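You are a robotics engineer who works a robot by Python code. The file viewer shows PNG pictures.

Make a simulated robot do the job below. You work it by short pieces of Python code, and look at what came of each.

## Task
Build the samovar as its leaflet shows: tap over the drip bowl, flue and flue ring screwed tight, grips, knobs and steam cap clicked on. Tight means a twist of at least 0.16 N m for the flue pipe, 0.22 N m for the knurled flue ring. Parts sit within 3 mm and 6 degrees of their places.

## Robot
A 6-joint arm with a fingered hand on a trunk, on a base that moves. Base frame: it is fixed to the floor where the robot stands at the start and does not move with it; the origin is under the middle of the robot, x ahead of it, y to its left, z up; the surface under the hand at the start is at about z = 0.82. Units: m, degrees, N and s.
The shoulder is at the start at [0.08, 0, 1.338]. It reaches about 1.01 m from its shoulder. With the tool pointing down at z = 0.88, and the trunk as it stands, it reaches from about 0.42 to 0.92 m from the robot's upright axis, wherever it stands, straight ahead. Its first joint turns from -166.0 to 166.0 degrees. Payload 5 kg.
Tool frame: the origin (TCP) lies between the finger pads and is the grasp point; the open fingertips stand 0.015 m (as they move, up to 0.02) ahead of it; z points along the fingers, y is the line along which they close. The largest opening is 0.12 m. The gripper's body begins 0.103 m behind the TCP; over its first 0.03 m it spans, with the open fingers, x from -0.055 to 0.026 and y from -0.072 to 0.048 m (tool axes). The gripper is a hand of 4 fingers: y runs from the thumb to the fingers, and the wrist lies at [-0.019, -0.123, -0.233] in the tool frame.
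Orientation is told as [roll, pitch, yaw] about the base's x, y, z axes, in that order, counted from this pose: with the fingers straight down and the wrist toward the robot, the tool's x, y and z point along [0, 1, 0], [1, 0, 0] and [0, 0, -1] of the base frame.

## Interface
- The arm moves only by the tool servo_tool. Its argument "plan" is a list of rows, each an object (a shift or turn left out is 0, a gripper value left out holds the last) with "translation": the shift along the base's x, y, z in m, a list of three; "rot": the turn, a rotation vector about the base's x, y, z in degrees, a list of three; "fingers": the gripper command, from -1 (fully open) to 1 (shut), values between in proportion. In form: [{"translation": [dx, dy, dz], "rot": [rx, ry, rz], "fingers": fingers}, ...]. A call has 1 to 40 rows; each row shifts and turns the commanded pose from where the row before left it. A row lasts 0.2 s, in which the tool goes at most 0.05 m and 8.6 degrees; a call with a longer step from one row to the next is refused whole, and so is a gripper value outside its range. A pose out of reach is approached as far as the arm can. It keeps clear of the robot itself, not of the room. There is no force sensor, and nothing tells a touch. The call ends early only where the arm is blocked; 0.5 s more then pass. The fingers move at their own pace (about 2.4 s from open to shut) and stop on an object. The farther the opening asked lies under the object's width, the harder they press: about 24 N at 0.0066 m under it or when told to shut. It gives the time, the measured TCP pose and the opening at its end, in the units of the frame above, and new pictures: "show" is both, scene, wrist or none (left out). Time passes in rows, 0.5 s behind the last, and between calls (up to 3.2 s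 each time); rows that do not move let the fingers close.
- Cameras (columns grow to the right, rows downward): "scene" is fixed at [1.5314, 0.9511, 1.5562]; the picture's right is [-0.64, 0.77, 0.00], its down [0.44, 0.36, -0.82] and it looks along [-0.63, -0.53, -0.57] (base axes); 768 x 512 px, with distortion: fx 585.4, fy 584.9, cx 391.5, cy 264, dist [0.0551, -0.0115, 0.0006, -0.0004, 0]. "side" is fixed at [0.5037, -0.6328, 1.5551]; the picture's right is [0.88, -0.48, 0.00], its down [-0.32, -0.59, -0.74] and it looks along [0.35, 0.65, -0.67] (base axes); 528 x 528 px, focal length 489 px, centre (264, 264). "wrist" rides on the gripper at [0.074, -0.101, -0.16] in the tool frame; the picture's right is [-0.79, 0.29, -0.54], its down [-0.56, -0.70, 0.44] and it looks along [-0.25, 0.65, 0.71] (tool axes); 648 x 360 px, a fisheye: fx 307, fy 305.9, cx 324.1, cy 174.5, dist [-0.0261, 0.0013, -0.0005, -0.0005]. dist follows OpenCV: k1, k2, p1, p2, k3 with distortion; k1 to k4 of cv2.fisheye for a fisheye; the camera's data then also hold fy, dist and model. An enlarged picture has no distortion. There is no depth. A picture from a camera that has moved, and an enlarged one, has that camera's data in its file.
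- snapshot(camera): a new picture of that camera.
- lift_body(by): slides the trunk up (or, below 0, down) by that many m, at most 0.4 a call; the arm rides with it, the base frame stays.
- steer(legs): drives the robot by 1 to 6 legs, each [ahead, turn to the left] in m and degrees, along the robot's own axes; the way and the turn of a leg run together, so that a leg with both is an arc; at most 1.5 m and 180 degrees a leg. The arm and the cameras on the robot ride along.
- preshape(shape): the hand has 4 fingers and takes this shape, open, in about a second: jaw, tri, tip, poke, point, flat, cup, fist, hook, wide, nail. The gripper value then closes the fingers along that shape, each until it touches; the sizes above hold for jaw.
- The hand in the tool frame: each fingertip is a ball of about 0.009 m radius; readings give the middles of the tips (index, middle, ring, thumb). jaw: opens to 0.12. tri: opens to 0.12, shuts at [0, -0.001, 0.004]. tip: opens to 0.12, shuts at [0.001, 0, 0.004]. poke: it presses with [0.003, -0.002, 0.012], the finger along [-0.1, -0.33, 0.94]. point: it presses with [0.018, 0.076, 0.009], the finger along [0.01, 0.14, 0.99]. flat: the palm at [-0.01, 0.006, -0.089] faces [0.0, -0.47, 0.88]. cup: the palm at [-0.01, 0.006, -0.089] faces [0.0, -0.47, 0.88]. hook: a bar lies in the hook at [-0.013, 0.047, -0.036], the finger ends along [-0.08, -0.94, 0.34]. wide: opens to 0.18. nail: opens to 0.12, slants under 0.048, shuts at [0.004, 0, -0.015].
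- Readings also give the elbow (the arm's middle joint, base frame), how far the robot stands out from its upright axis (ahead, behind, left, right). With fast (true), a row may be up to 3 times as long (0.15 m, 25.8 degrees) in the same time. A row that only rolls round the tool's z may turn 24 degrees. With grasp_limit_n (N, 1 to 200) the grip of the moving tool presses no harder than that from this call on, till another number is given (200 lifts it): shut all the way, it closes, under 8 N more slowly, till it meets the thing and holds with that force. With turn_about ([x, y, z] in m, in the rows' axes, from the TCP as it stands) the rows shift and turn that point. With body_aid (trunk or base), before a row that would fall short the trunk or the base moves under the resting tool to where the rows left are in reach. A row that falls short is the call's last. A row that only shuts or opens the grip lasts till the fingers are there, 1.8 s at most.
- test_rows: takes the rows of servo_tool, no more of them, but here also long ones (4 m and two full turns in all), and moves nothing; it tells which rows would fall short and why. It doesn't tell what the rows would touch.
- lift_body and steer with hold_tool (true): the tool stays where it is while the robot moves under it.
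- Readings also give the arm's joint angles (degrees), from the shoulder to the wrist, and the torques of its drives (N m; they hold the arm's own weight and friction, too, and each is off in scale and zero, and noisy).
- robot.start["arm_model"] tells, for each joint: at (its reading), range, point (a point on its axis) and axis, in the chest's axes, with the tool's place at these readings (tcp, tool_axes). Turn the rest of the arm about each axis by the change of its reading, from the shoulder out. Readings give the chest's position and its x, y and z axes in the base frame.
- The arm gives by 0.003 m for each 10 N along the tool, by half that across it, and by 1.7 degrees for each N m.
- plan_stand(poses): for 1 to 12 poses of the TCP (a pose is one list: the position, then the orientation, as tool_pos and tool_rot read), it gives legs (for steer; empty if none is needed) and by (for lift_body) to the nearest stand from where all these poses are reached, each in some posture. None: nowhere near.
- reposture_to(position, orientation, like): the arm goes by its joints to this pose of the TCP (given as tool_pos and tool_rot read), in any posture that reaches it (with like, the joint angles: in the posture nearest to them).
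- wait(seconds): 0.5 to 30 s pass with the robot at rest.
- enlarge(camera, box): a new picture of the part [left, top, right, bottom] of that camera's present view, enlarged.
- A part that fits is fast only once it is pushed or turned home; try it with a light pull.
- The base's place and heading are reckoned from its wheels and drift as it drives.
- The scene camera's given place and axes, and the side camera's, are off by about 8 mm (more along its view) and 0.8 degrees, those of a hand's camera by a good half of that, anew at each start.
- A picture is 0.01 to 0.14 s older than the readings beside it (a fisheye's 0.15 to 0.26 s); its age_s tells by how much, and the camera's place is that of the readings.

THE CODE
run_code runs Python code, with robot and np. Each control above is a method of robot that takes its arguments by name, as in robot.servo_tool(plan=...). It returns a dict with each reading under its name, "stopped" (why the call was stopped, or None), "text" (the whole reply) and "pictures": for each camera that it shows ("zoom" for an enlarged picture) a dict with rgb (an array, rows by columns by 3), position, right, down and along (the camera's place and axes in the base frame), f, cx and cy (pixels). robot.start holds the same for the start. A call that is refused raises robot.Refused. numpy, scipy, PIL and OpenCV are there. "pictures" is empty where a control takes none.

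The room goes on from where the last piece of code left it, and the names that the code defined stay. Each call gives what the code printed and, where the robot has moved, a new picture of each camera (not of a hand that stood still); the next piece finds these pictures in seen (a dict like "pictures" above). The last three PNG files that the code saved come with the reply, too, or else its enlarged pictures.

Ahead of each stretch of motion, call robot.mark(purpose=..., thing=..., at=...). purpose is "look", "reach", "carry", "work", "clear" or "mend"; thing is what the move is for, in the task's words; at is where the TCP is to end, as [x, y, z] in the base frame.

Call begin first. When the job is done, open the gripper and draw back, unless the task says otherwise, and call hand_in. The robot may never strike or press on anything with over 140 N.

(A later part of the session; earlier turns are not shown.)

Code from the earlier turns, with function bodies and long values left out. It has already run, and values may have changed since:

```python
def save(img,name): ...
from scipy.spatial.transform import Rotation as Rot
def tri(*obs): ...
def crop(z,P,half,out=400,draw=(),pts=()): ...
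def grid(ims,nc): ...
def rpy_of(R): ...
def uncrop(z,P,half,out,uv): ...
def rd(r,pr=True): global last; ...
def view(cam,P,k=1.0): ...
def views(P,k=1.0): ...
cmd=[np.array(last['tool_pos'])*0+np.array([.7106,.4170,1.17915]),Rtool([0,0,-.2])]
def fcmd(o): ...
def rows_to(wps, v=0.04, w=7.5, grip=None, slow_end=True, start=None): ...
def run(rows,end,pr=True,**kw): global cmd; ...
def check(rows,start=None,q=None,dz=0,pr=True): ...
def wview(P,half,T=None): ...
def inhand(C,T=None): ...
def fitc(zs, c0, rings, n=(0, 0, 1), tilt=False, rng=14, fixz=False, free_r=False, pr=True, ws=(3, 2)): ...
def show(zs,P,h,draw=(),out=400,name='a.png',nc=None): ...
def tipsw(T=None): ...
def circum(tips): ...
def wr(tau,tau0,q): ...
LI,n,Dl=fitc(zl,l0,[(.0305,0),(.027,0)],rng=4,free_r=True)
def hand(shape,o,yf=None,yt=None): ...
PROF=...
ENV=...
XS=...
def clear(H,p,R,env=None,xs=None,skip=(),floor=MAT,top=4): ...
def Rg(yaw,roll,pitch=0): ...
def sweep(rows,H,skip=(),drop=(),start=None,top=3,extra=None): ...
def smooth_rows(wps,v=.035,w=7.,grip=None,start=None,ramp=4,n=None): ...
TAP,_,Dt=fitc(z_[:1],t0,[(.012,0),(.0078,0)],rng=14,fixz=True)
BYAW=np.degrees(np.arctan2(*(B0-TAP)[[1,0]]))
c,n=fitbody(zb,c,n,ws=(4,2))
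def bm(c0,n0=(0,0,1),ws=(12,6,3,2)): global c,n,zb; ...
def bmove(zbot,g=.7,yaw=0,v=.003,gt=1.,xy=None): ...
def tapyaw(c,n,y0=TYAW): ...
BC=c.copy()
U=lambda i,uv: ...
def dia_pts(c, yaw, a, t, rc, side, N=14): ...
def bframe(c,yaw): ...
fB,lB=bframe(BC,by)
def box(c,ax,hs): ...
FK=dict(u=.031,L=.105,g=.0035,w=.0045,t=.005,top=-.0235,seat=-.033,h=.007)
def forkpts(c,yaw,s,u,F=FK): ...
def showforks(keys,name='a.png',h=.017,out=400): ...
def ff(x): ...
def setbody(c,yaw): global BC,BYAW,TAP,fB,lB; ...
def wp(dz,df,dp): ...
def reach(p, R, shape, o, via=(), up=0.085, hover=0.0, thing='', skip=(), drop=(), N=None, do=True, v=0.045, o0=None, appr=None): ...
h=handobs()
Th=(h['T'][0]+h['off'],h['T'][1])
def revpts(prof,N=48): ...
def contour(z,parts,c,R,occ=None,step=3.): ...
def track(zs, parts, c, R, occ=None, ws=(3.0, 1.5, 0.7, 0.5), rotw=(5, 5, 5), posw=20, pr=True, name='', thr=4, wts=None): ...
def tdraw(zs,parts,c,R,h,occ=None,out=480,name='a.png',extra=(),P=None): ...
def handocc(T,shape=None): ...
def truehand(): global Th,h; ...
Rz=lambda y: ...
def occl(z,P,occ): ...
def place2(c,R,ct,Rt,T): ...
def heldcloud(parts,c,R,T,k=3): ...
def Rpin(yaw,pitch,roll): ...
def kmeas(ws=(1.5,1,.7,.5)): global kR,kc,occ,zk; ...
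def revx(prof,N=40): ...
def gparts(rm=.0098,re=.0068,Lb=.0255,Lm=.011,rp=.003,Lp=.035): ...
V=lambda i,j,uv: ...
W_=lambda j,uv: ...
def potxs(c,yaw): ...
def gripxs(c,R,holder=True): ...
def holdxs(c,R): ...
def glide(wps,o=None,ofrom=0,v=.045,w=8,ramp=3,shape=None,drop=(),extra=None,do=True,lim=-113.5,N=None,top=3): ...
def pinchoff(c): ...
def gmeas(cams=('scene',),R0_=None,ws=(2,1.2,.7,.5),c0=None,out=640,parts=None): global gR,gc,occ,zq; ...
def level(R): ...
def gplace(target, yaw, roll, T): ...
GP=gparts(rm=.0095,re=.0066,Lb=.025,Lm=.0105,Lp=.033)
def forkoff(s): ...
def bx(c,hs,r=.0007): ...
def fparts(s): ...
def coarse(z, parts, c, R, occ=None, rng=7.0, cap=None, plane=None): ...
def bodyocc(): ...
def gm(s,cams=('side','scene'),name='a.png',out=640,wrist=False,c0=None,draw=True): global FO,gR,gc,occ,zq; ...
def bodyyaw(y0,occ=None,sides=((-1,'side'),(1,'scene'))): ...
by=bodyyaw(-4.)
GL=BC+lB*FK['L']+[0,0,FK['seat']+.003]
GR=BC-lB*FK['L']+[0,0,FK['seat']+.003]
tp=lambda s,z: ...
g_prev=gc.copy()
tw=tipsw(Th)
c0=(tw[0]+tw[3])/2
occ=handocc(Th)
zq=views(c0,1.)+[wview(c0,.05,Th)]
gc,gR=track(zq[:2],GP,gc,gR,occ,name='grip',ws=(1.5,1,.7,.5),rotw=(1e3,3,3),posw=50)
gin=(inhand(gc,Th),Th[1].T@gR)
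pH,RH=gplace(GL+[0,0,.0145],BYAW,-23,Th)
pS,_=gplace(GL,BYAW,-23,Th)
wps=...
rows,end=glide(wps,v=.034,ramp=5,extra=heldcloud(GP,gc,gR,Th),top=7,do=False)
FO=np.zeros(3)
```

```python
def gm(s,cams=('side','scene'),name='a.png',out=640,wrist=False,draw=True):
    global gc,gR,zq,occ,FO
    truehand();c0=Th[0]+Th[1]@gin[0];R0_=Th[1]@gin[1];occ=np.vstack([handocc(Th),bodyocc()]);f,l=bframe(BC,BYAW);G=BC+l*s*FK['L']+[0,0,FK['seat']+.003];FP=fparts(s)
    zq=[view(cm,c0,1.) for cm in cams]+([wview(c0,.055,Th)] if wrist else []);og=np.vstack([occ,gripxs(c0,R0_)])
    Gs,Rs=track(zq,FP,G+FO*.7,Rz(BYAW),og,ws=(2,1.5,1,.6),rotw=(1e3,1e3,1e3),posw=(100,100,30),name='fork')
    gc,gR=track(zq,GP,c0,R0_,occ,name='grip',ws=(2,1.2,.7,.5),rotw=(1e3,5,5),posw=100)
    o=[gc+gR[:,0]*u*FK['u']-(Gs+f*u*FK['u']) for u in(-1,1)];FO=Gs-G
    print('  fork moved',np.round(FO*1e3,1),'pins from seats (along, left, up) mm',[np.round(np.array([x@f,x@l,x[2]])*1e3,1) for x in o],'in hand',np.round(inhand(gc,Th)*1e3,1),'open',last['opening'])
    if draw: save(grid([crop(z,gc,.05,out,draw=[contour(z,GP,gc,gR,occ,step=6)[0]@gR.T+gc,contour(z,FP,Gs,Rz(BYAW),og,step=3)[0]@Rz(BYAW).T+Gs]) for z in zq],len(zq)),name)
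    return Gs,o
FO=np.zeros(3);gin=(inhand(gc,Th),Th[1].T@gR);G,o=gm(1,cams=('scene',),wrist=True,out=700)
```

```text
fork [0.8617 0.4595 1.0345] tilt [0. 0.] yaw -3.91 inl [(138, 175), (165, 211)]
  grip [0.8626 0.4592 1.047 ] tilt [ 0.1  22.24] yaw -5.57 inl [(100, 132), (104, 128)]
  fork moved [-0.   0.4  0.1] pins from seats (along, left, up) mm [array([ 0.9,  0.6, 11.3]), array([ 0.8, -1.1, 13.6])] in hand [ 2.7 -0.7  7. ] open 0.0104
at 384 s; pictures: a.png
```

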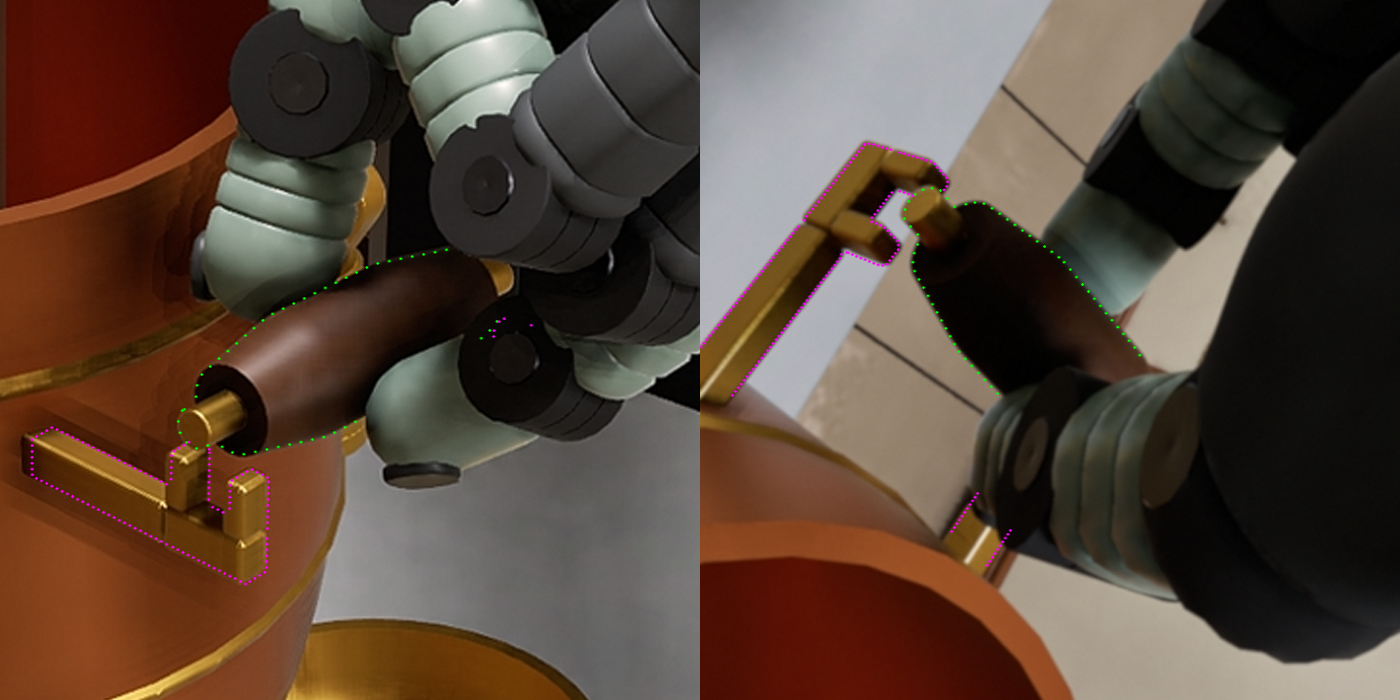

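```python
A=Rot.from_rotvec(.85*Rot.align_vectors([fB],[gR[:,0]])[0].as_rotvec()).as_matrix();d=(o[0]+o[1])/2
p1=gc-d*[.7,.7,0]+[0,0,-.0015]+A@(cmd[0]-gc);rows,end=rows_to([(p1,A@cmd[1]),(p1+[0,0,-.0105],None)],v=.0025,w=1.2);check(rows);run(rows+[{}],end,pr=False)
G,o=gm(1,cams=('scene',),wrist=True,out=640);tau_g0=last['joint torques'];print(tau_g0,last['fingertips'])
```

```text
8 rows; qmin [-38.  61.  43.  -2. -79. -60.] qmax [-38.  62.  46.  -0. -77. -59.] step 1.0 err 0.0 OK
 meas-cmd mm [ 1.1 -0.9 -1.1] deg [ 0.21 -0.29 -0.  ] 
  fork [0.8612 0.4596 1.0346] tilt [0. 0.] yaw -3.9 inl [(146, 180), (146, 200)]
  grip [0.8601 0.4601 1.0356] tilt [ 0.31 22.15] yaw -3.88 inl [(89, 118), (94, 121)]
  fork moved [-0.6  0.5  0.1] pins from seats (along, left, up) mm [array([-1.1,  0.4,  0.4]), array([-1.1,  0.4,  1.7])] in hand [ 3.  -0.6  6.6] open 0.0104
[0.04, 42.81, 0.86, 8.69, 0.12, 0.93, 0.03] [[0.0016, 0.0151, 0.006], [-0.0115, -0.0023, -0.0647], [-0.0335, -0.0065, -0.0739], [-0.001, -0.0171, 0.0046]]
at 386 s; pictures: scene, wrist, side, a.png
```

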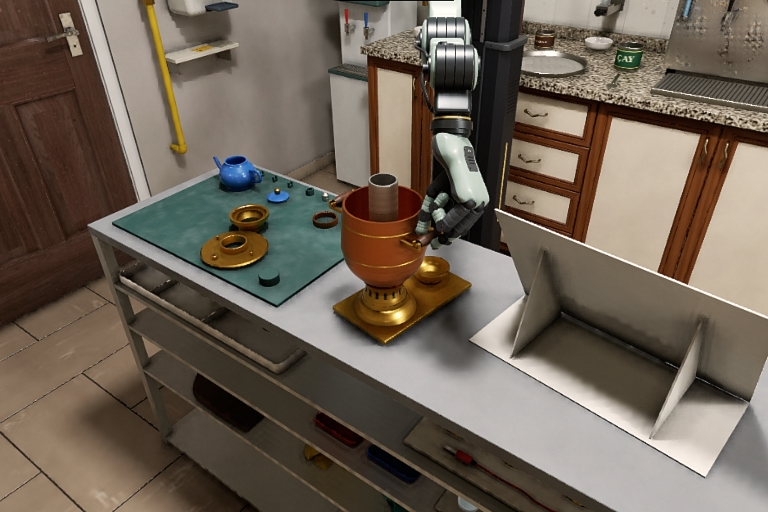

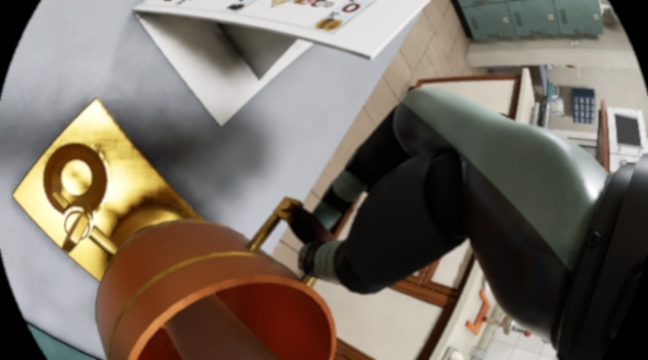

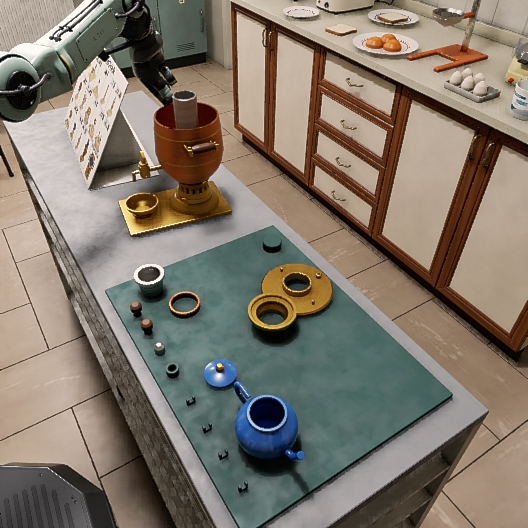

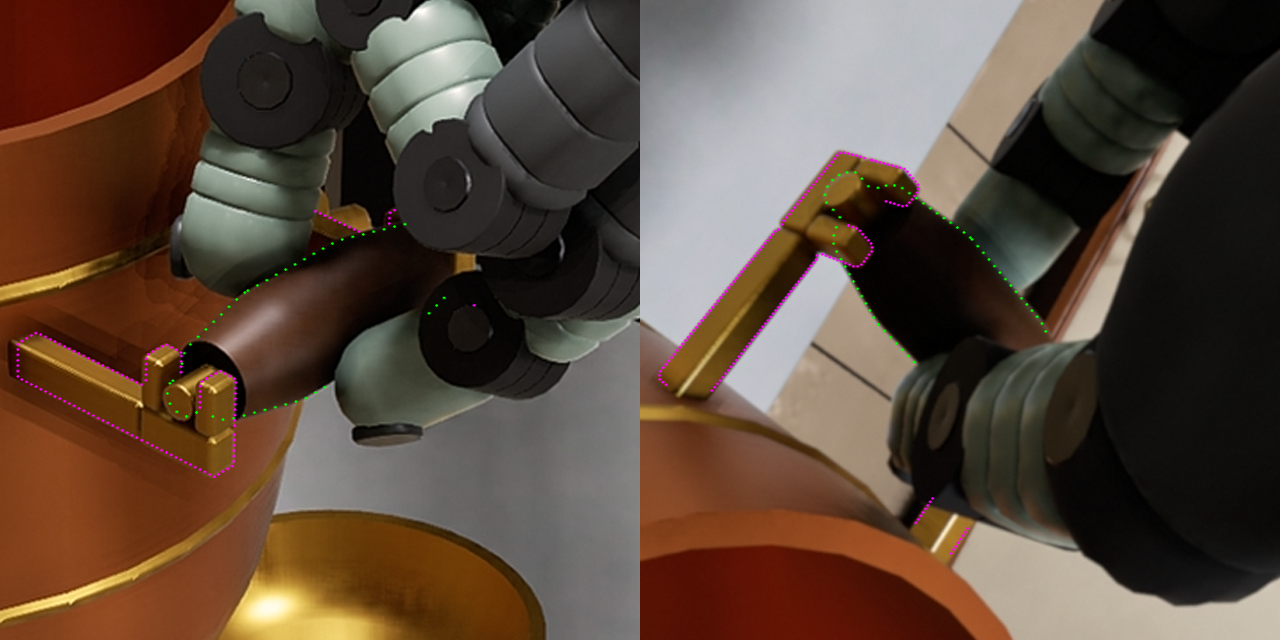

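```python
robot.mark(purpose='work',thing='wooden grip',at=[float(x) for x in cmd[0]-[0,0,.005]])
rows,end=rows_to([(cmd[0]+fB*.001+lB*.0005+[0,0,-.005],None)],v=.0017);run(rows+[{}],end,pr=False)
G,o=gm(1,cams=('scene',),wrist=True,out=520);print(last['joint torques'],last['fingertips'],np.round(wr(last['joint torques'],tau_g0,last['joint angles'])[0],1))
bm(BC,ws=(8,4,3,2))
```

```text
meas-cmd mm [-0.4 -0.6  3.2] deg [ 0.29 -0.49 -0.03] 
  fork [0.8615 0.4595 1.0344] tilt [0. 0.] yaw -3.9 inl [(151, 187), (155, 202)]
  grip [0.8611 0.4596 1.0349] tilt [ 1.07 22.01] yaw -3.68 inl [(87, 118), (104, 119)]
  fork moved [-0.2  0.4 -0.1] pins from seats (along, left, up) mm [array([-0.5, -0. ,  0.3]), array([-0.5,  0.2,  0.7])] in hand [ 2.7 -1.1  5.7] open 0.0113
[0.05, 39.37, 1.1, 6.91, 0.1, 0.47, 0.16] [[0.0023, 0.0148, 0.0047], [-0.0119, -0.0032, -0.068], [-0.0332, -0.0054, -0.0773], [-0.0014, -0.0171, 0.0029]] [-0.5 -0.2 -4.  -0.1 -0.1 -0.1]
 body [0.8549 0.3556 1.0648] tilt [-0.01  0.1 ] inl 535 / 580 bottom off [  -0.4   -1.2 -194.9]
at 388 s; pictures: scene, wrist, side, a.png
```

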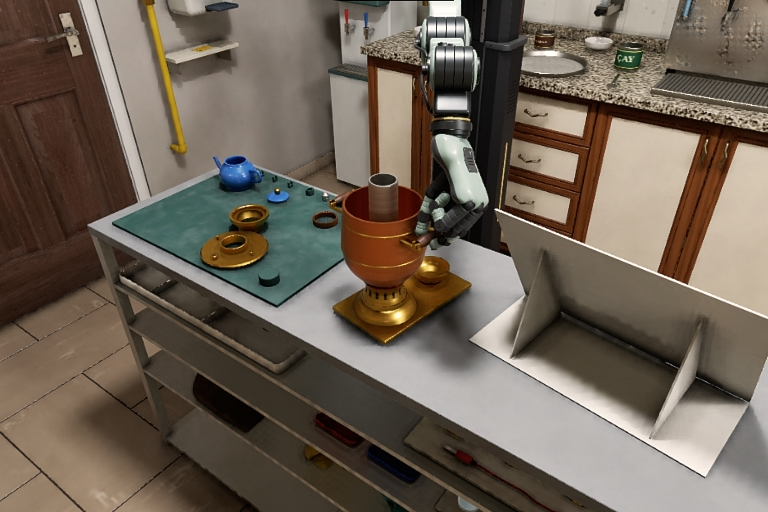

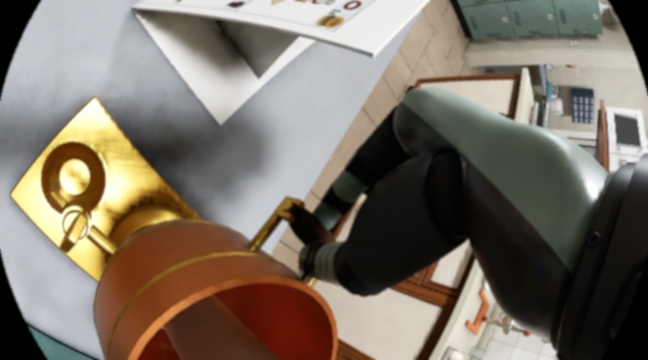

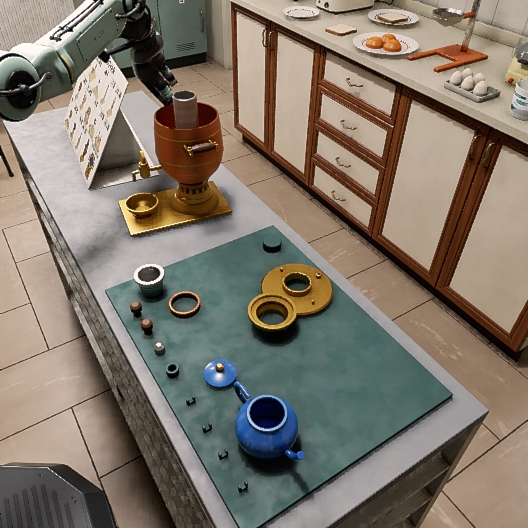

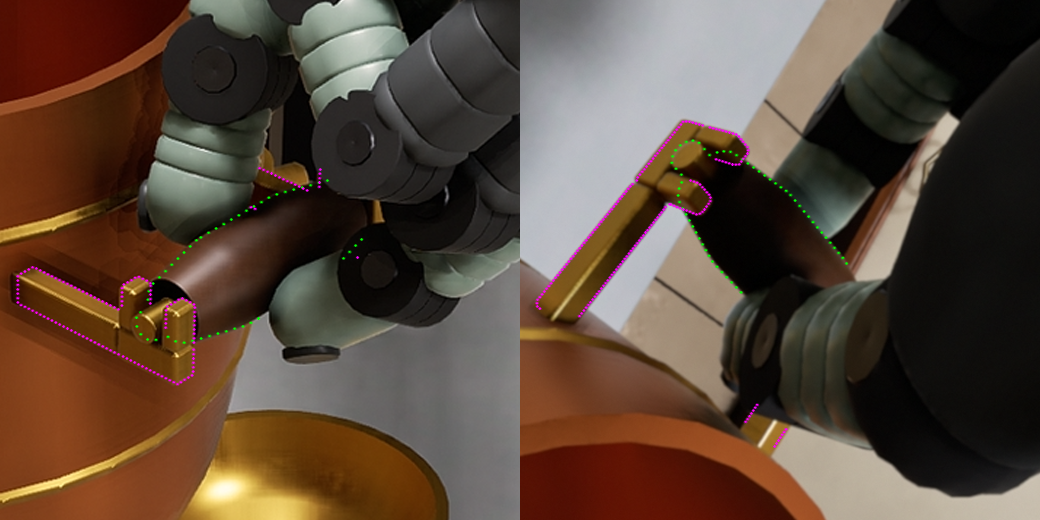

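```python
rows,end=rows_to([(cmd[0]+fB*.001+lB*.0005+[0,0,-.003],None)],v=.0015);run(rows+[{}],end,pr=False)
G,o=gm(1,cams=('scene',),wrist=True,out=400);print(last['joint torques'],last['fingertips'],np.round(wr(last['joint torques'],tau_g0,last['joint angles'])[0],1))
bm(BC,ws=(8,4,3,2))
```

```text
meas-cmd mm [-0.   1.2  6.1] deg [ 0.29 -0.49 -0.03] 
  fork [0.8625 0.4617 1.0343] tilt [0. 0.] yaw -3.9 inl [(128, 198), (165, 221)]
  grip [0.8621 0.4619 1.0345] tilt [ 1.   22.02] yaw -3.73 inl [(93, 120), (112, 118)]
  fork moved [ 0.8  2.6 -0.2] pins from seats (along, left, up) mm [array([-0.4,  0.1, -0.1]), array([-0.5,  0.2,  0.4])] in hand [ 2.9 -1.3  5.4] open 0.0114
[0.82, 35.48, 1.03, 6.52, -0.15, 0.22, 0.17] [[0.0023, 0.0148, 0.0047], [-0.0109, -0.0022, -0.0692], [-0.0332, -0.0054, -0.0773], [-0.0014, -0.0171, 0.0029]] [-0.7 -1.6 -7.4  0.  -0.4 -0.1]
 body [0.8549 0.3578 1.0652] tilt [0.01 0.91] inl 527 / 575 bottom off [  -0.4   -1.1 -194.4]
at 389 s; pictures: scene, wrist, side, a.png
```

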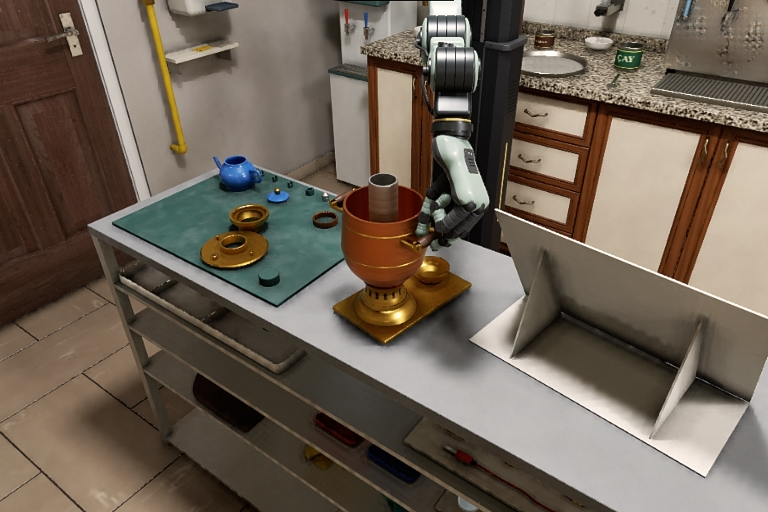

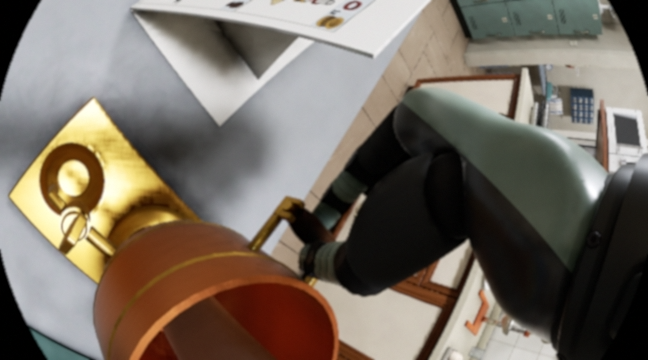

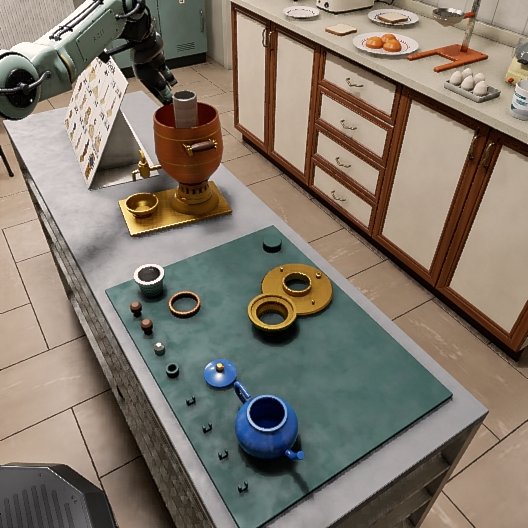

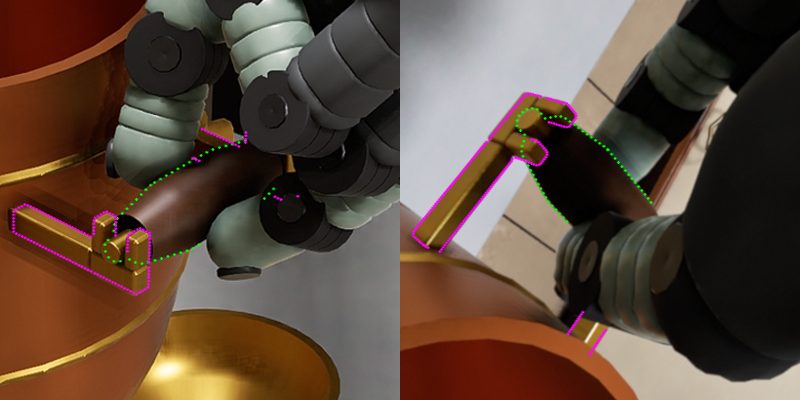

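```python
rows,end=rows_to([(cmd[0]+fB*.0005-lB*.0012+[0,0,.0115],None)],v=.003);run(rows+[{}],end,pr=False)
FO=np.zeros(3);G,o=gm(1,cams=('scene',),wrist=True,out=520);print(last['joint torques'],last['fingertips'],np.round(wr(last['joint torques'],tau_g0,last['joint angles'])[0],1))
bm(BC,ws=(8,4,3,2))
```

```text
meas-cmd mm [ 0.9 -1.4  1.3] deg [ 0.31 -0.21 -0.04] 
  fork [0.8622 0.4596 1.0352] tilt [0. 0.] yaw -3.9 inl [(110, 148), (165, 188)]
  grip [0.8633 0.4587 1.0376] tilt [ 5.04 21.72] yaw -4.17 inl [(83, 117), (80, 104)]
  fork moved [0.4 0.5 0.7] pins from seats (along, left, up) mm [array([ 1.3, -0.6,  4.4]), array([ 1.2, -0.9,  0.6])] in hand [ 3.5 -0.7  9.2] open 0.0119
[0.4, 42.55, 1.11, 8.7, -0.4, 0.46, 0.14] [[0.0023, 0.0148, 0.0047], [-0.0107, -0.0033, -0.0669], [-0.0326, -0.0051, -0.0763], [0.0006, -0.0158, 0.0034]] [-1.7 -1.6  0.8 -0.3 -0.2 -0.3]
 body [0.8545 0.3544 1.065 ] tilt [-0.24 -0.33] inl 532 / 581 bottom off [  -0.2   -1.2 -194.7]
at 391 s; pictures: scene, wrist, side, a.png
```

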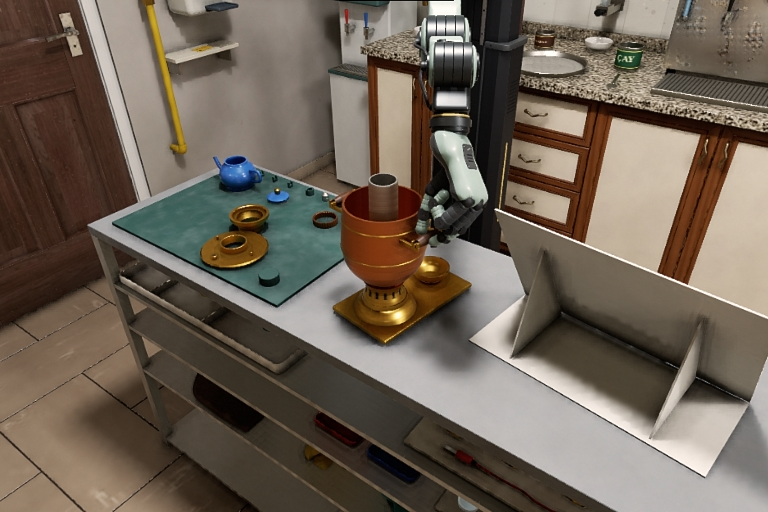

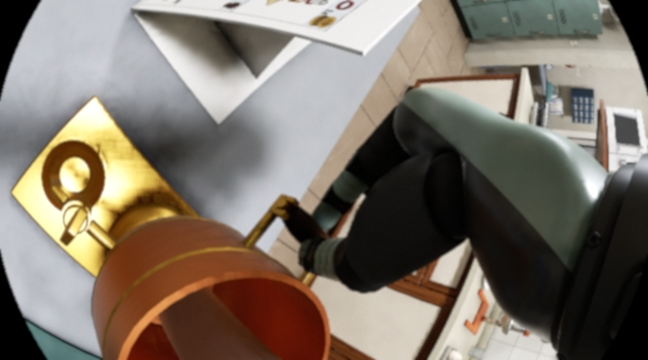

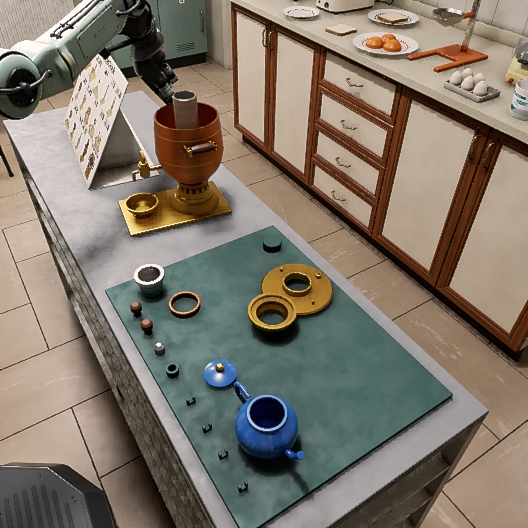

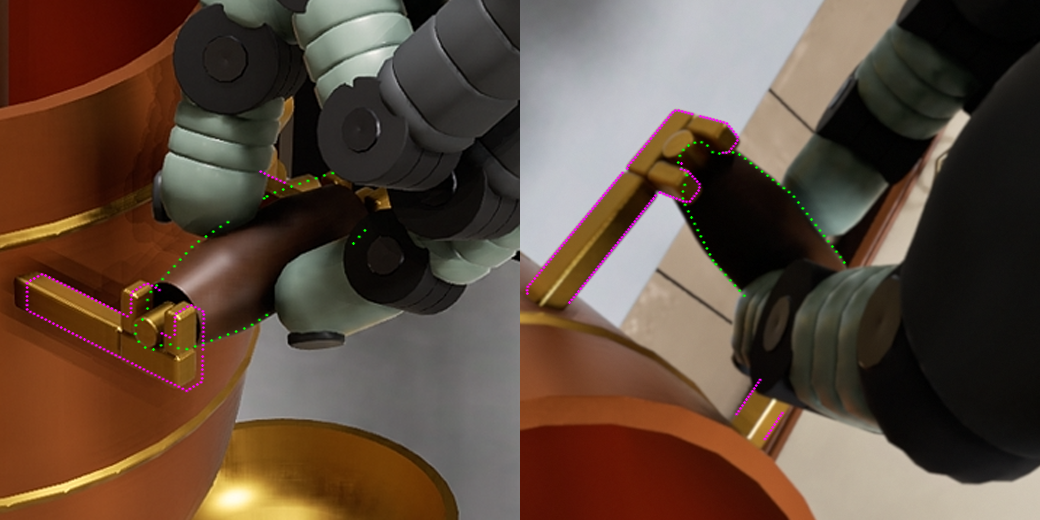

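```python
gin=(inhand(GL+[0,-.001,.001],Th),Th[1].T@Rz(BYAW));FO=np.array([0,-.0015,.001]);G,o=gm(1,cams=('scene',),wrist=True,out=520)
zl=views(LI-[0,0,.01],1.5);LI,_,Dl=fitc(zl,LI,[(.030,0),(.0265,0)],rng=20,free_r=True);show(zl,LI-[0,0,.01],.085,draw=Dl,out=800,name='l.png');print(PROF['lid'])
```

```text
fork [0.862  0.4579 1.0351] tilt [-0.  0.] yaw -3.9 inl [(158, 181), (133, 165)]
  grip [0.8622 0.4592 1.0365] tilt [-0.53  0.04] yaw -4.22 inl [(79, 108), (105, 129)]
  fork moved [ 0.3 -1.2  0.6] pins from seats (along, left, up) mm [array([0.1, 1.4, 1.1]), array([0.1, 1.1, 1.6])] in hand [ 5.  -0.   9.6] open 0.0119
 fit [ 0.9166 -0.0363  0.856 ] tilt deg [ 0. -0.] r [0.0299 0.0264] inl [203, 186]
[(0.067, 0), (0.067, 0.008), (0.075, 0.008), (0.075, 0.013), (0.03, 0.013), (0.03, 0.026)]
at 391 s; pictures: a.png, l.png
```

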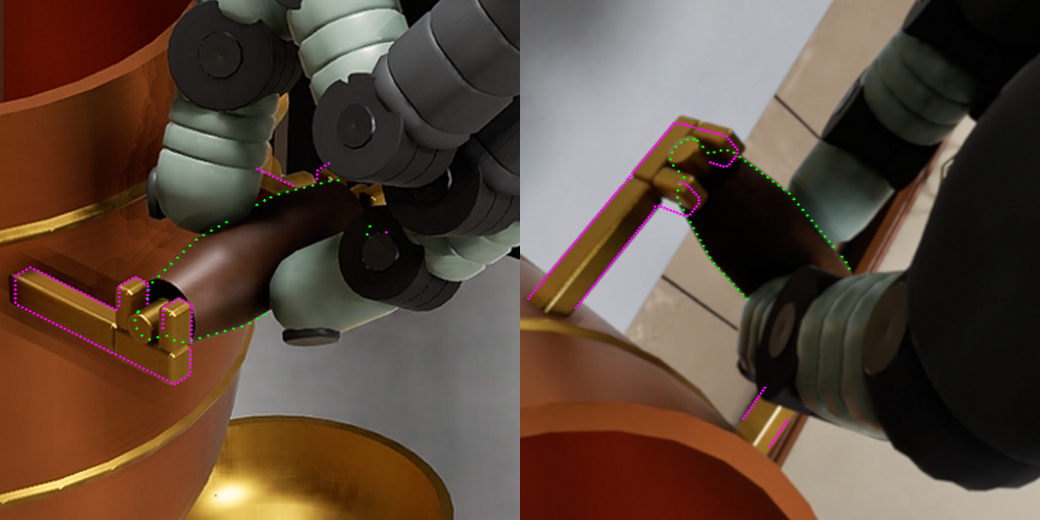

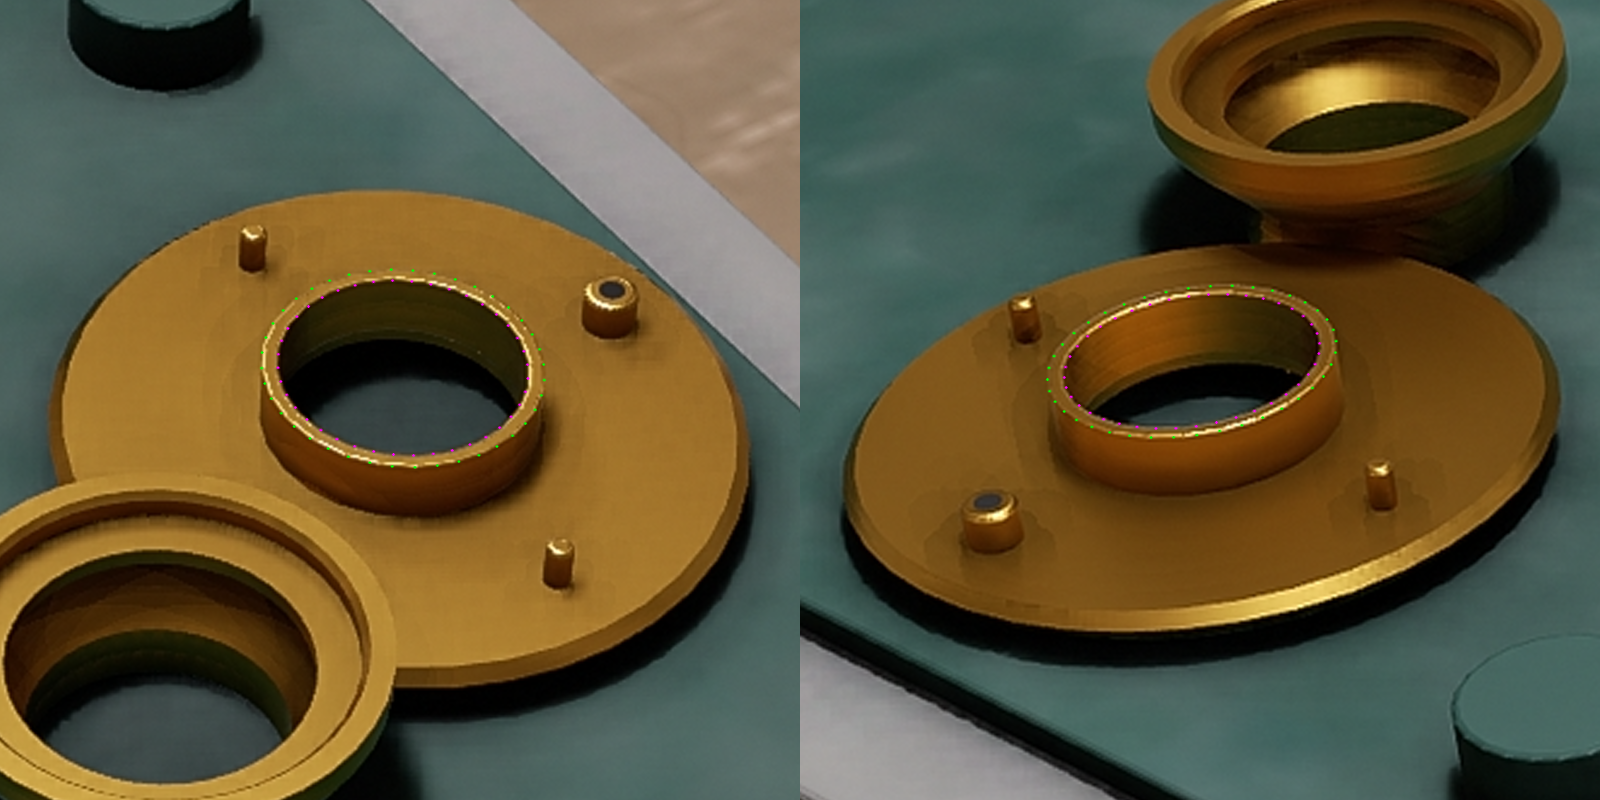

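```python
L_=lambda j,uv:(zl[j],uncrop(zl[j],LI0-[0,0,.01],.085,800,uv));LI0=LI.copy()
pg1=tri(L_(0,(253,233)),L_(1,(580,467)));pg2=tri(L_(0,(560,546)),L_(1,(223,303)));vt=tri(L_(0,(611,290)),L_(1,(189,501)));print(pg1,pg2,vt)
for P in(pg1[0],pg2[0],vt[0]): print(np.round(np.degrees(np.arctan2(*(P-LI)[[1,0]])),2),np.round(np.linalg.norm((P-LI)[:2]),4),round(P[2]-LI[2],4))
d_,_,Dd=fitc(zl,LI-[0,0,.013],[(.0718,0,'near')],rng=8,free_r=True);d2,_,Dd2=fitc(zl,LI-[0,0,.013],[(.030,0,'near')],rng=8);d3,_,Dd3=fitc(zl,LI-[0,0,.018],[(.0745,0,'near')],rng=4,free_r=True);d4,_,Dd4=fitc(zl,LI-[0,0,.018],[(.0264,0,'far')],rng=8)
show(zl,LI-[0,0,.01],.085,draw=Dd+Dd2+Dd3+Dd4,out=800,name='l.png')
```

```text
(array([0.9129, 0.0196, 0.8504]), np.float64(0.00010786039019875192)) (array([ 0.9205, -0.0915,  0.8504]), np.float64(8.726177925420176e-05)) (array([ 0.9723, -0.0327,  0.8505]), np.float64(3.211320774941818e-06))
93.79 0.056 -0.0056
-85.97 0.0553 -0.0056
3.66 0.0558 -0.0055
 fit [ 0.9167 -0.0364  0.8413] tilt deg [-0.  0.] r [0.0718] inl [43, 58]
 fit [ 0.917  -0.0365  0.8413] tilt deg [-0.  0.] r [0.03] inl [34, 49]
 fit [ 0.9168 -0.0365  0.838 ] tilt deg [-0.  0.] r [0.0747] inl [43, 59]
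 fit [ 0.9168 -0.0363  0.8383] tilt deg [0. 0.] r [0.0264] inl [46, 39]
at 391 s; pictures: l.png
```

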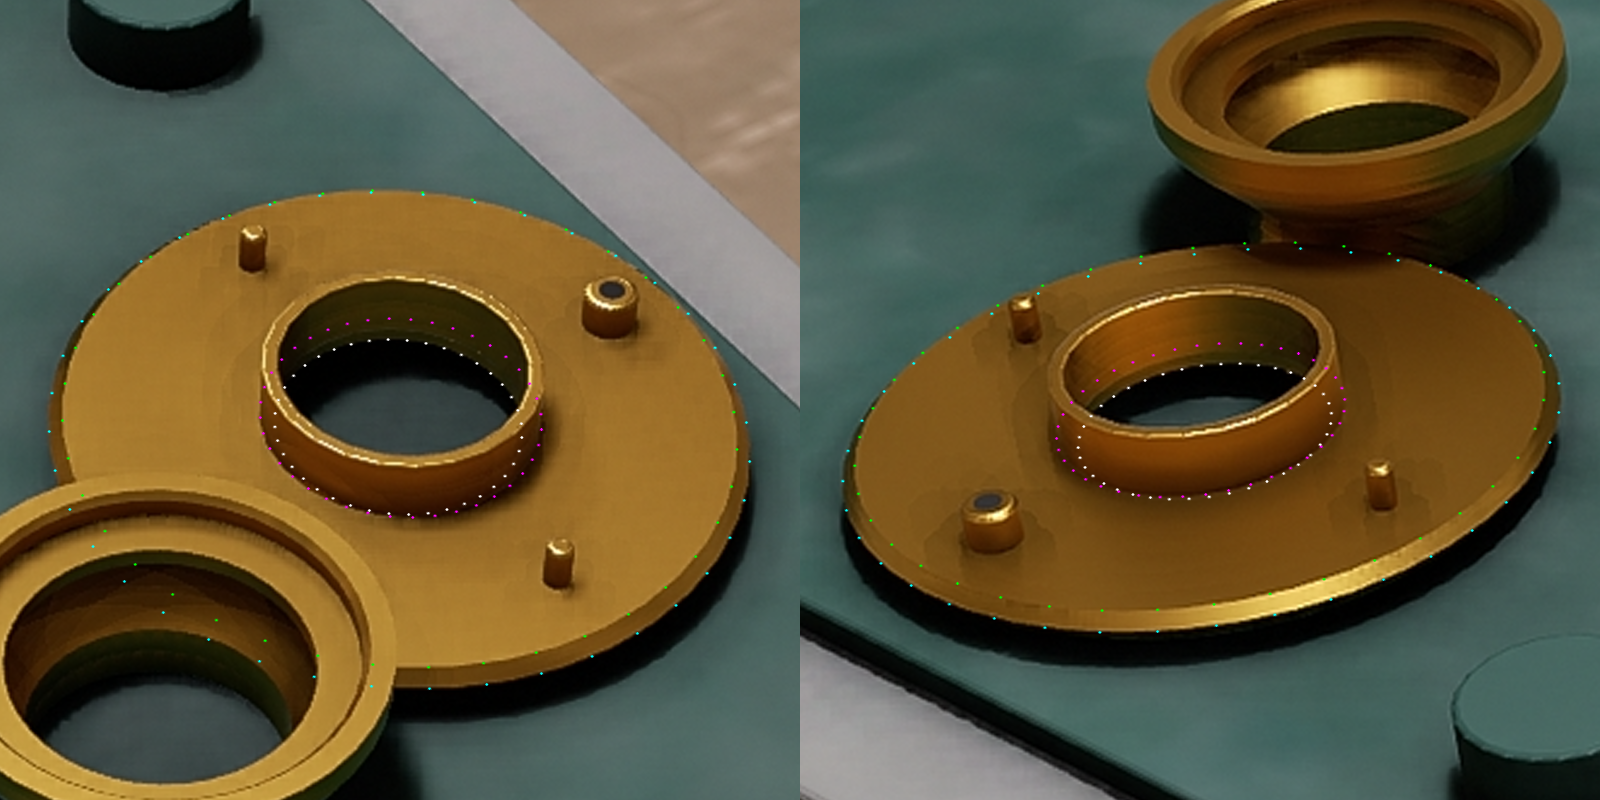

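```python
LYAW=3.9;LI=np.array([.9167,-.0364,.856]);PROF['lid']=[(.067,0),(.067,.008),(.0747,.008),(.0718,.0113),(.03,.0113),(.03,.026)];ENV['lid']=('lid',np.r_[LI[:2],.83])
def lidxs(c,yaw):
    P=[]
    for a,r in((90,.003),(-90,.003),(0,.006)):
        u_=np.array([np.cos(np.radians(yaw+a)),np.sin(np.radians(yaw+a)),0]);P+=[np.r_[c+u_*.0557-[0,0,.0056+r+k],r] for k in(0,.003)]
    return np.array(P)
XS['pegs']=lidxs(LI,LYAW);XS['gripL']=gripxs(GL,Rz(BYAW))
Rl=Rg(LYAW-45,0,-1);pl=LI+[0,0,-.0036]-Rl@np.array([0,-.0008,.0045]);print(clear(hand('tri',.074),pl,Rl))
robot.mark(purpose='clear',thing='wooden grip',at=[float(x) for x in cmd[0]+[-.012,0,.04]])
run([{'fingers':fcmd(.023)}],cmd,pr=False);print(last['opening'],last['fingertips'])
R1=cmd[1].copy()
wps=[(cmd[0]+[-.002,.001,.022],None),(cmd[0]+[-.03,0,.055],None),(np.array([.775,.39,1.115]),Rg(72,-22,10)),(np.array([.745,.24,1.09]),Rg(45,-12,3)),(np.array([.84,.05,.99]),Rg(-12,0,0)),(pl+[0,0,.075],Rl)]
rows,end=glide(wps,v=.04,w=8,ramp=4,do=False,top=6)
```

```text
[(2.3, 'lid', 'thT'), (13.6, 'floor', 'thT'), (15.6, 'pegs', 'idxT'), (32.4, 'crown', 'ring')]
 meas-cmd mm [ 0.  -1.9 -0.8] deg [ 0.11 -0.28 -0.  ] 
0.0261 [[0.0006, 0.0207, 0.0047], [-0.0111, -0.0035, -0.0624], [-0.0333, -0.0086, -0.0679], [-0.0001, -0.0211, 0.0027]]
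23 rows; qmin [ -39.   25.   43.  -26. -108.  -60.] qmax [ -3.  62. 113.   3. -78.  42.] step 15.0 err 0.0 OK
 sweep [(4.3, 'body', 'thT', 0), (5.2, 'gripL', 'idxT', 0), (19.0, 'forks', 'idxT', 0), (27.0, 'leaflet', 'idx', 0), (37.6, 'flue', 'thT', 3), (45.1, 'gripR', 'idx', 10)]
at 392 s; pictures: scene, wrist, side
```

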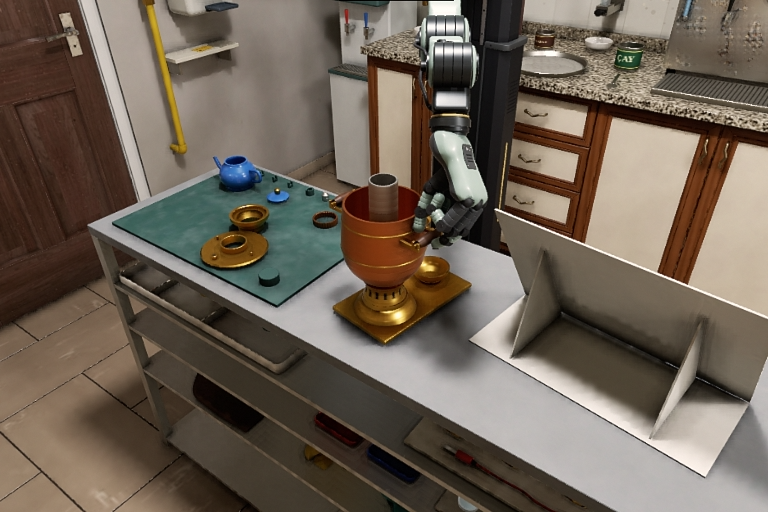

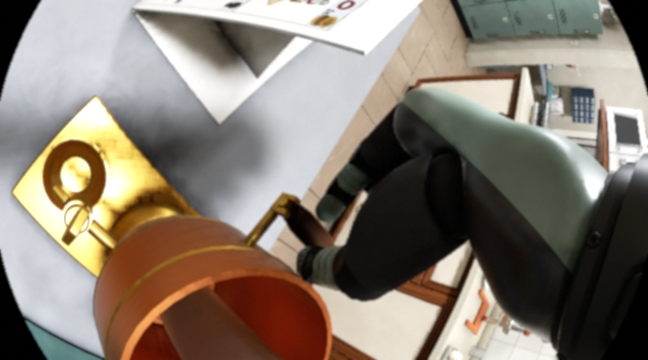

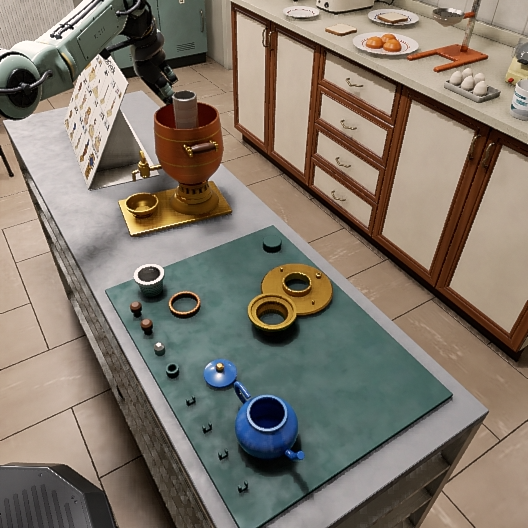

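```python
ra=[{'translation':[0,.0003,.004]},{'translation':[-.001,.0005,.008]},{'translation':[-.002,.0005,.012]}];st=[cmd[0]+np.sum([r['translation'] for r in ra],0),cmd[1]]
rb,end=smooth_rows(wps[1:],v=.04,w=8,ramp=2,start=st);rows=ra+rb;Q=check(rows);sweep(rows,hand('tip',.024),top=4)
robot.mark(purpose='reach',thing='lid',at=[float(x) for x in pl]);run(rows,end,pr=False)
rd(robot.preshape(shape='tri'),False)
rows,end=glide([(pl+[0,0,.005],Rl)],o=.076,v=.014,ramp=3)
def trioff(c):
    truehand();tw=tipsw(Th);cc=circum(tw[0],tw[1],tw[3]);cc=cc[0] if isinstance(cc,tuple) else cc;mid=((tw[0]+tw[1])/2+tw[3])/2
    print(' tips mid-part mm',np.round((mid-c)*1e3,1),'tool axes',np.round((mid-c)@Th[1]*1e3,1),'heights',np.round((tw[[0,1,3],2]-c[2])*1e3,1),'hand off',np.round(h['off']*1e3,1),len(h['obs']));return mid-c,tw
d,tw=trioff(LI)
XS.pop('gripL');bm(BC,ws=(8,4,3,2));BC=c.copy();XS['gripL']=gripxs(GL,Rz(BYAW));by=bodyyaw(BYAW);setbody(BC,by)
GL=BC+lB*FK['L']+[0,0,FK['seat']+.003];GR=BC-lB*FK['L']+[0,0,FK['seat']+.003];XS['gripL']=gripxs(GL,Rz(BYAW));XS['gripR']=gripxs(GR,Rz(BYAW))
zq=[view('scene',GL,.8),view('side',GR,.8)];save(grid([crop(z,g,.045,600,draw=[contour(z,GP,g,Rz(BYAW),None,step=6)[0]@Rz(BYAW).T+g]) for z,g in zip(zq,(GL,GR))],2),'a.png')
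```

```text
24 rows; qmin [ -39.   25.   42.  -26. -108.  -60.] qmax [ -3.  63. 113.   3. -78.  42.] step 14.0 err 0.0 OK
 sweep [(4.0, 'gripL', 'idxT', 0), (5.1, 'body', 'thT', 0), (18.1, 'forks', 'idxT', 0), (26.3, 'leaflet', 'idx', 0)]
 meas-cmd mm [ 2.6 -1.8 -2.2] deg [ 0.2   0.23 -0.1 ] 
9 rows; qmin [ -3.  34.  64. -27. -80.  43.] qmax [ -3.  35.  73. -26. -70.  47.] step 2.0 err 0.0 OK
 sweep [(7.0, 'lid', 'thT', 8), (18.3, 'floor', 'thT', 8), (26.8, 'pegs', 'idxT', 8)]
 sweep [(7.3, 'lid', 'thT', 8), (17.7, 'pegs', 'idxT', 8), (18.6, 'floor', 'thT', 8)]
 meas-cmd mm [ 1.4 -1.5  1.6] deg [0.13 0.15 0.  ] 
 open 0.0753 [[0.0112, 0.0464, 0.0041], [-0.0113, 0.0471, 0.0053], [-0.0331, -0.0078, -0.065], [0.0, -0.0488, 0.004]]
Traceback (most recent call last):
  File "code185", line 9, in <module>
    d,tw=trioff(LI)
         ~~~~~~^^^^
  File "code185", line 7, in trioff
    truehand();tw=tipsw(Th);cc=circum(tw[0],tw[1],tw[3]);cc=cc[0] if isinstance(cc,tuple) else cc;mid=((tw[0]+tw[1])/2+tw[3])/2
                               ~~~~~~^^^^^^^^^^^^^^^^^^^
TypeError: circum() takes 1 positional argument but 3 were given
at 401 s; pictures: scene, wrist, side, 893_zoom.png, 894_zoom.png
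```

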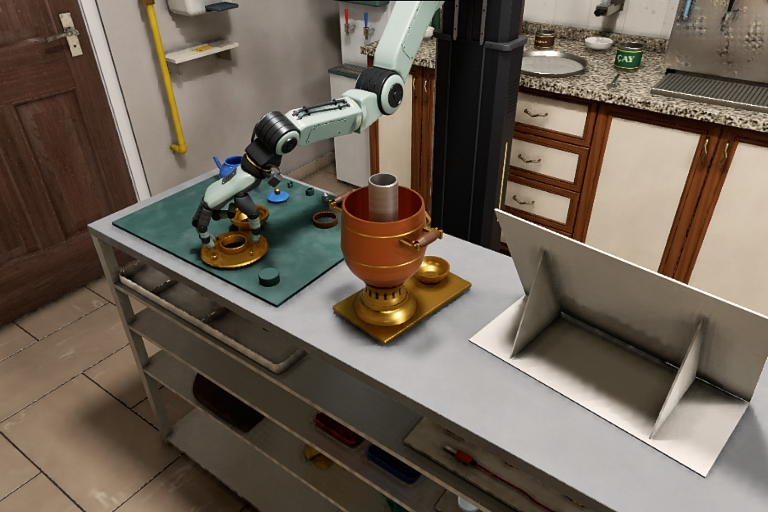

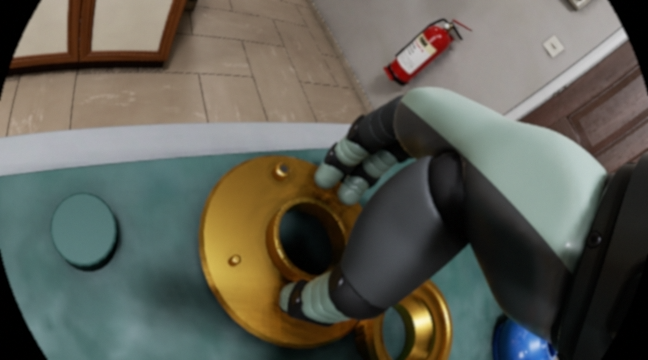

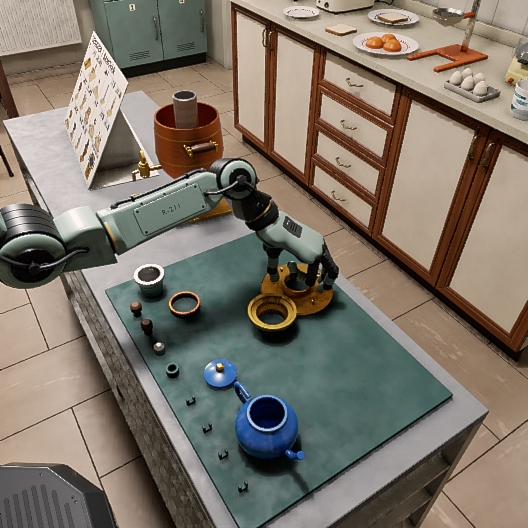

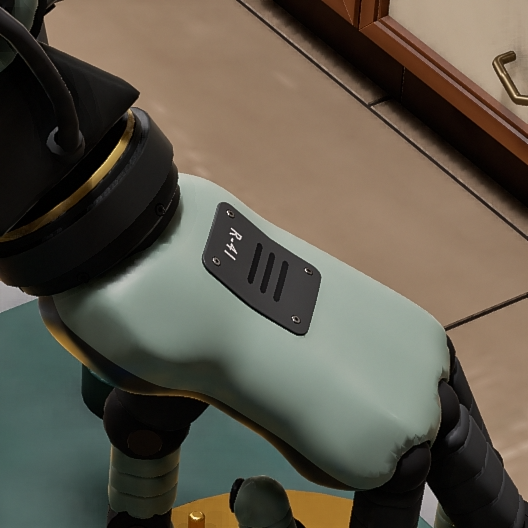

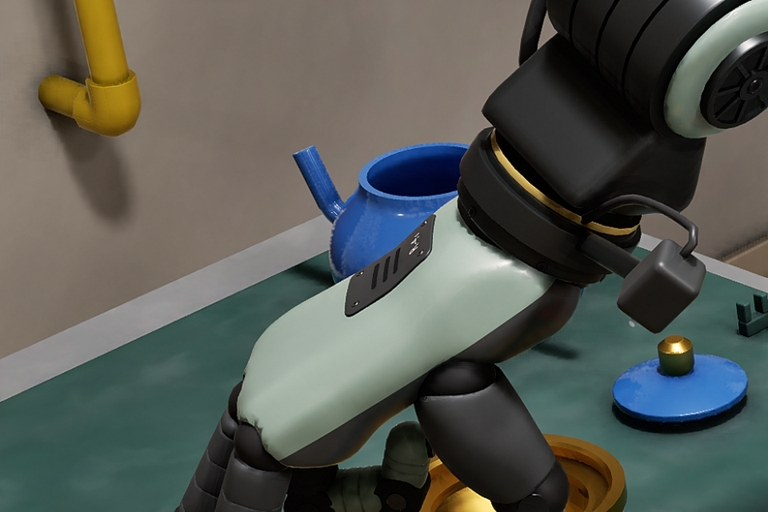

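```python
def trioff(c):
    truehand();tw=tipsw(Th);mid=((tw[0]+tw[1])/2+tw[3])/2
    print(' tips mid-part mm',np.round((mid-c)*1e3,1),'tool axes',np.round((mid-c)@Th[1]*1e3,1),'heights',np.round((tw[[0,1,3],2]-c[2])*1e3,1),'hand off',np.round(h['off']*1e3,1),len(h['obs']));return mid-c,tw
d,tw=trioff(LI)
bm(BC,ws=(8,4,3,2));BC=c.copy();by=bodyyaw(BYAW);setbody(BC,by)
GL=BC+lB*FK['L']+[0,0,FK['seat']+.003];GR=BC-lB*FK['L']+[0,0,FK['seat']+.003];XS['gripL']=gripxs(GL,Rz(BYAW));XS['gripR']=gripxs(GR,Rz(BYAW));ENV['tkey']=('tkey',TAP.copy())
zq=[view('scene',GL,.8),view('side',GR,.8)];save(grid([crop(z,g,.045,600,draw=[contour(z,GP,g,Rz(BYAW),None,step=6)[0]@Rz(BYAW).T+g]) for z,g in zip(zq,(GL,GR))],2),'a.png')
```

```text
tips mid-part mm [ 0.  -0.4  3.2] tool axes [-0.3  0.3 -3.2] heights [4.1 2.9 2.9] hand off [-1.2  1.   0.1] 4
 body [0.855  0.3554 1.0648] tilt [-0.    0.03] inl 531 / 583 bottom off [  -0.2   -1.2 -194.9]
 body yaw from forks [np.float64(-4.3), np.float64(-4.4)]
at 401 s; pictures: a.png
```

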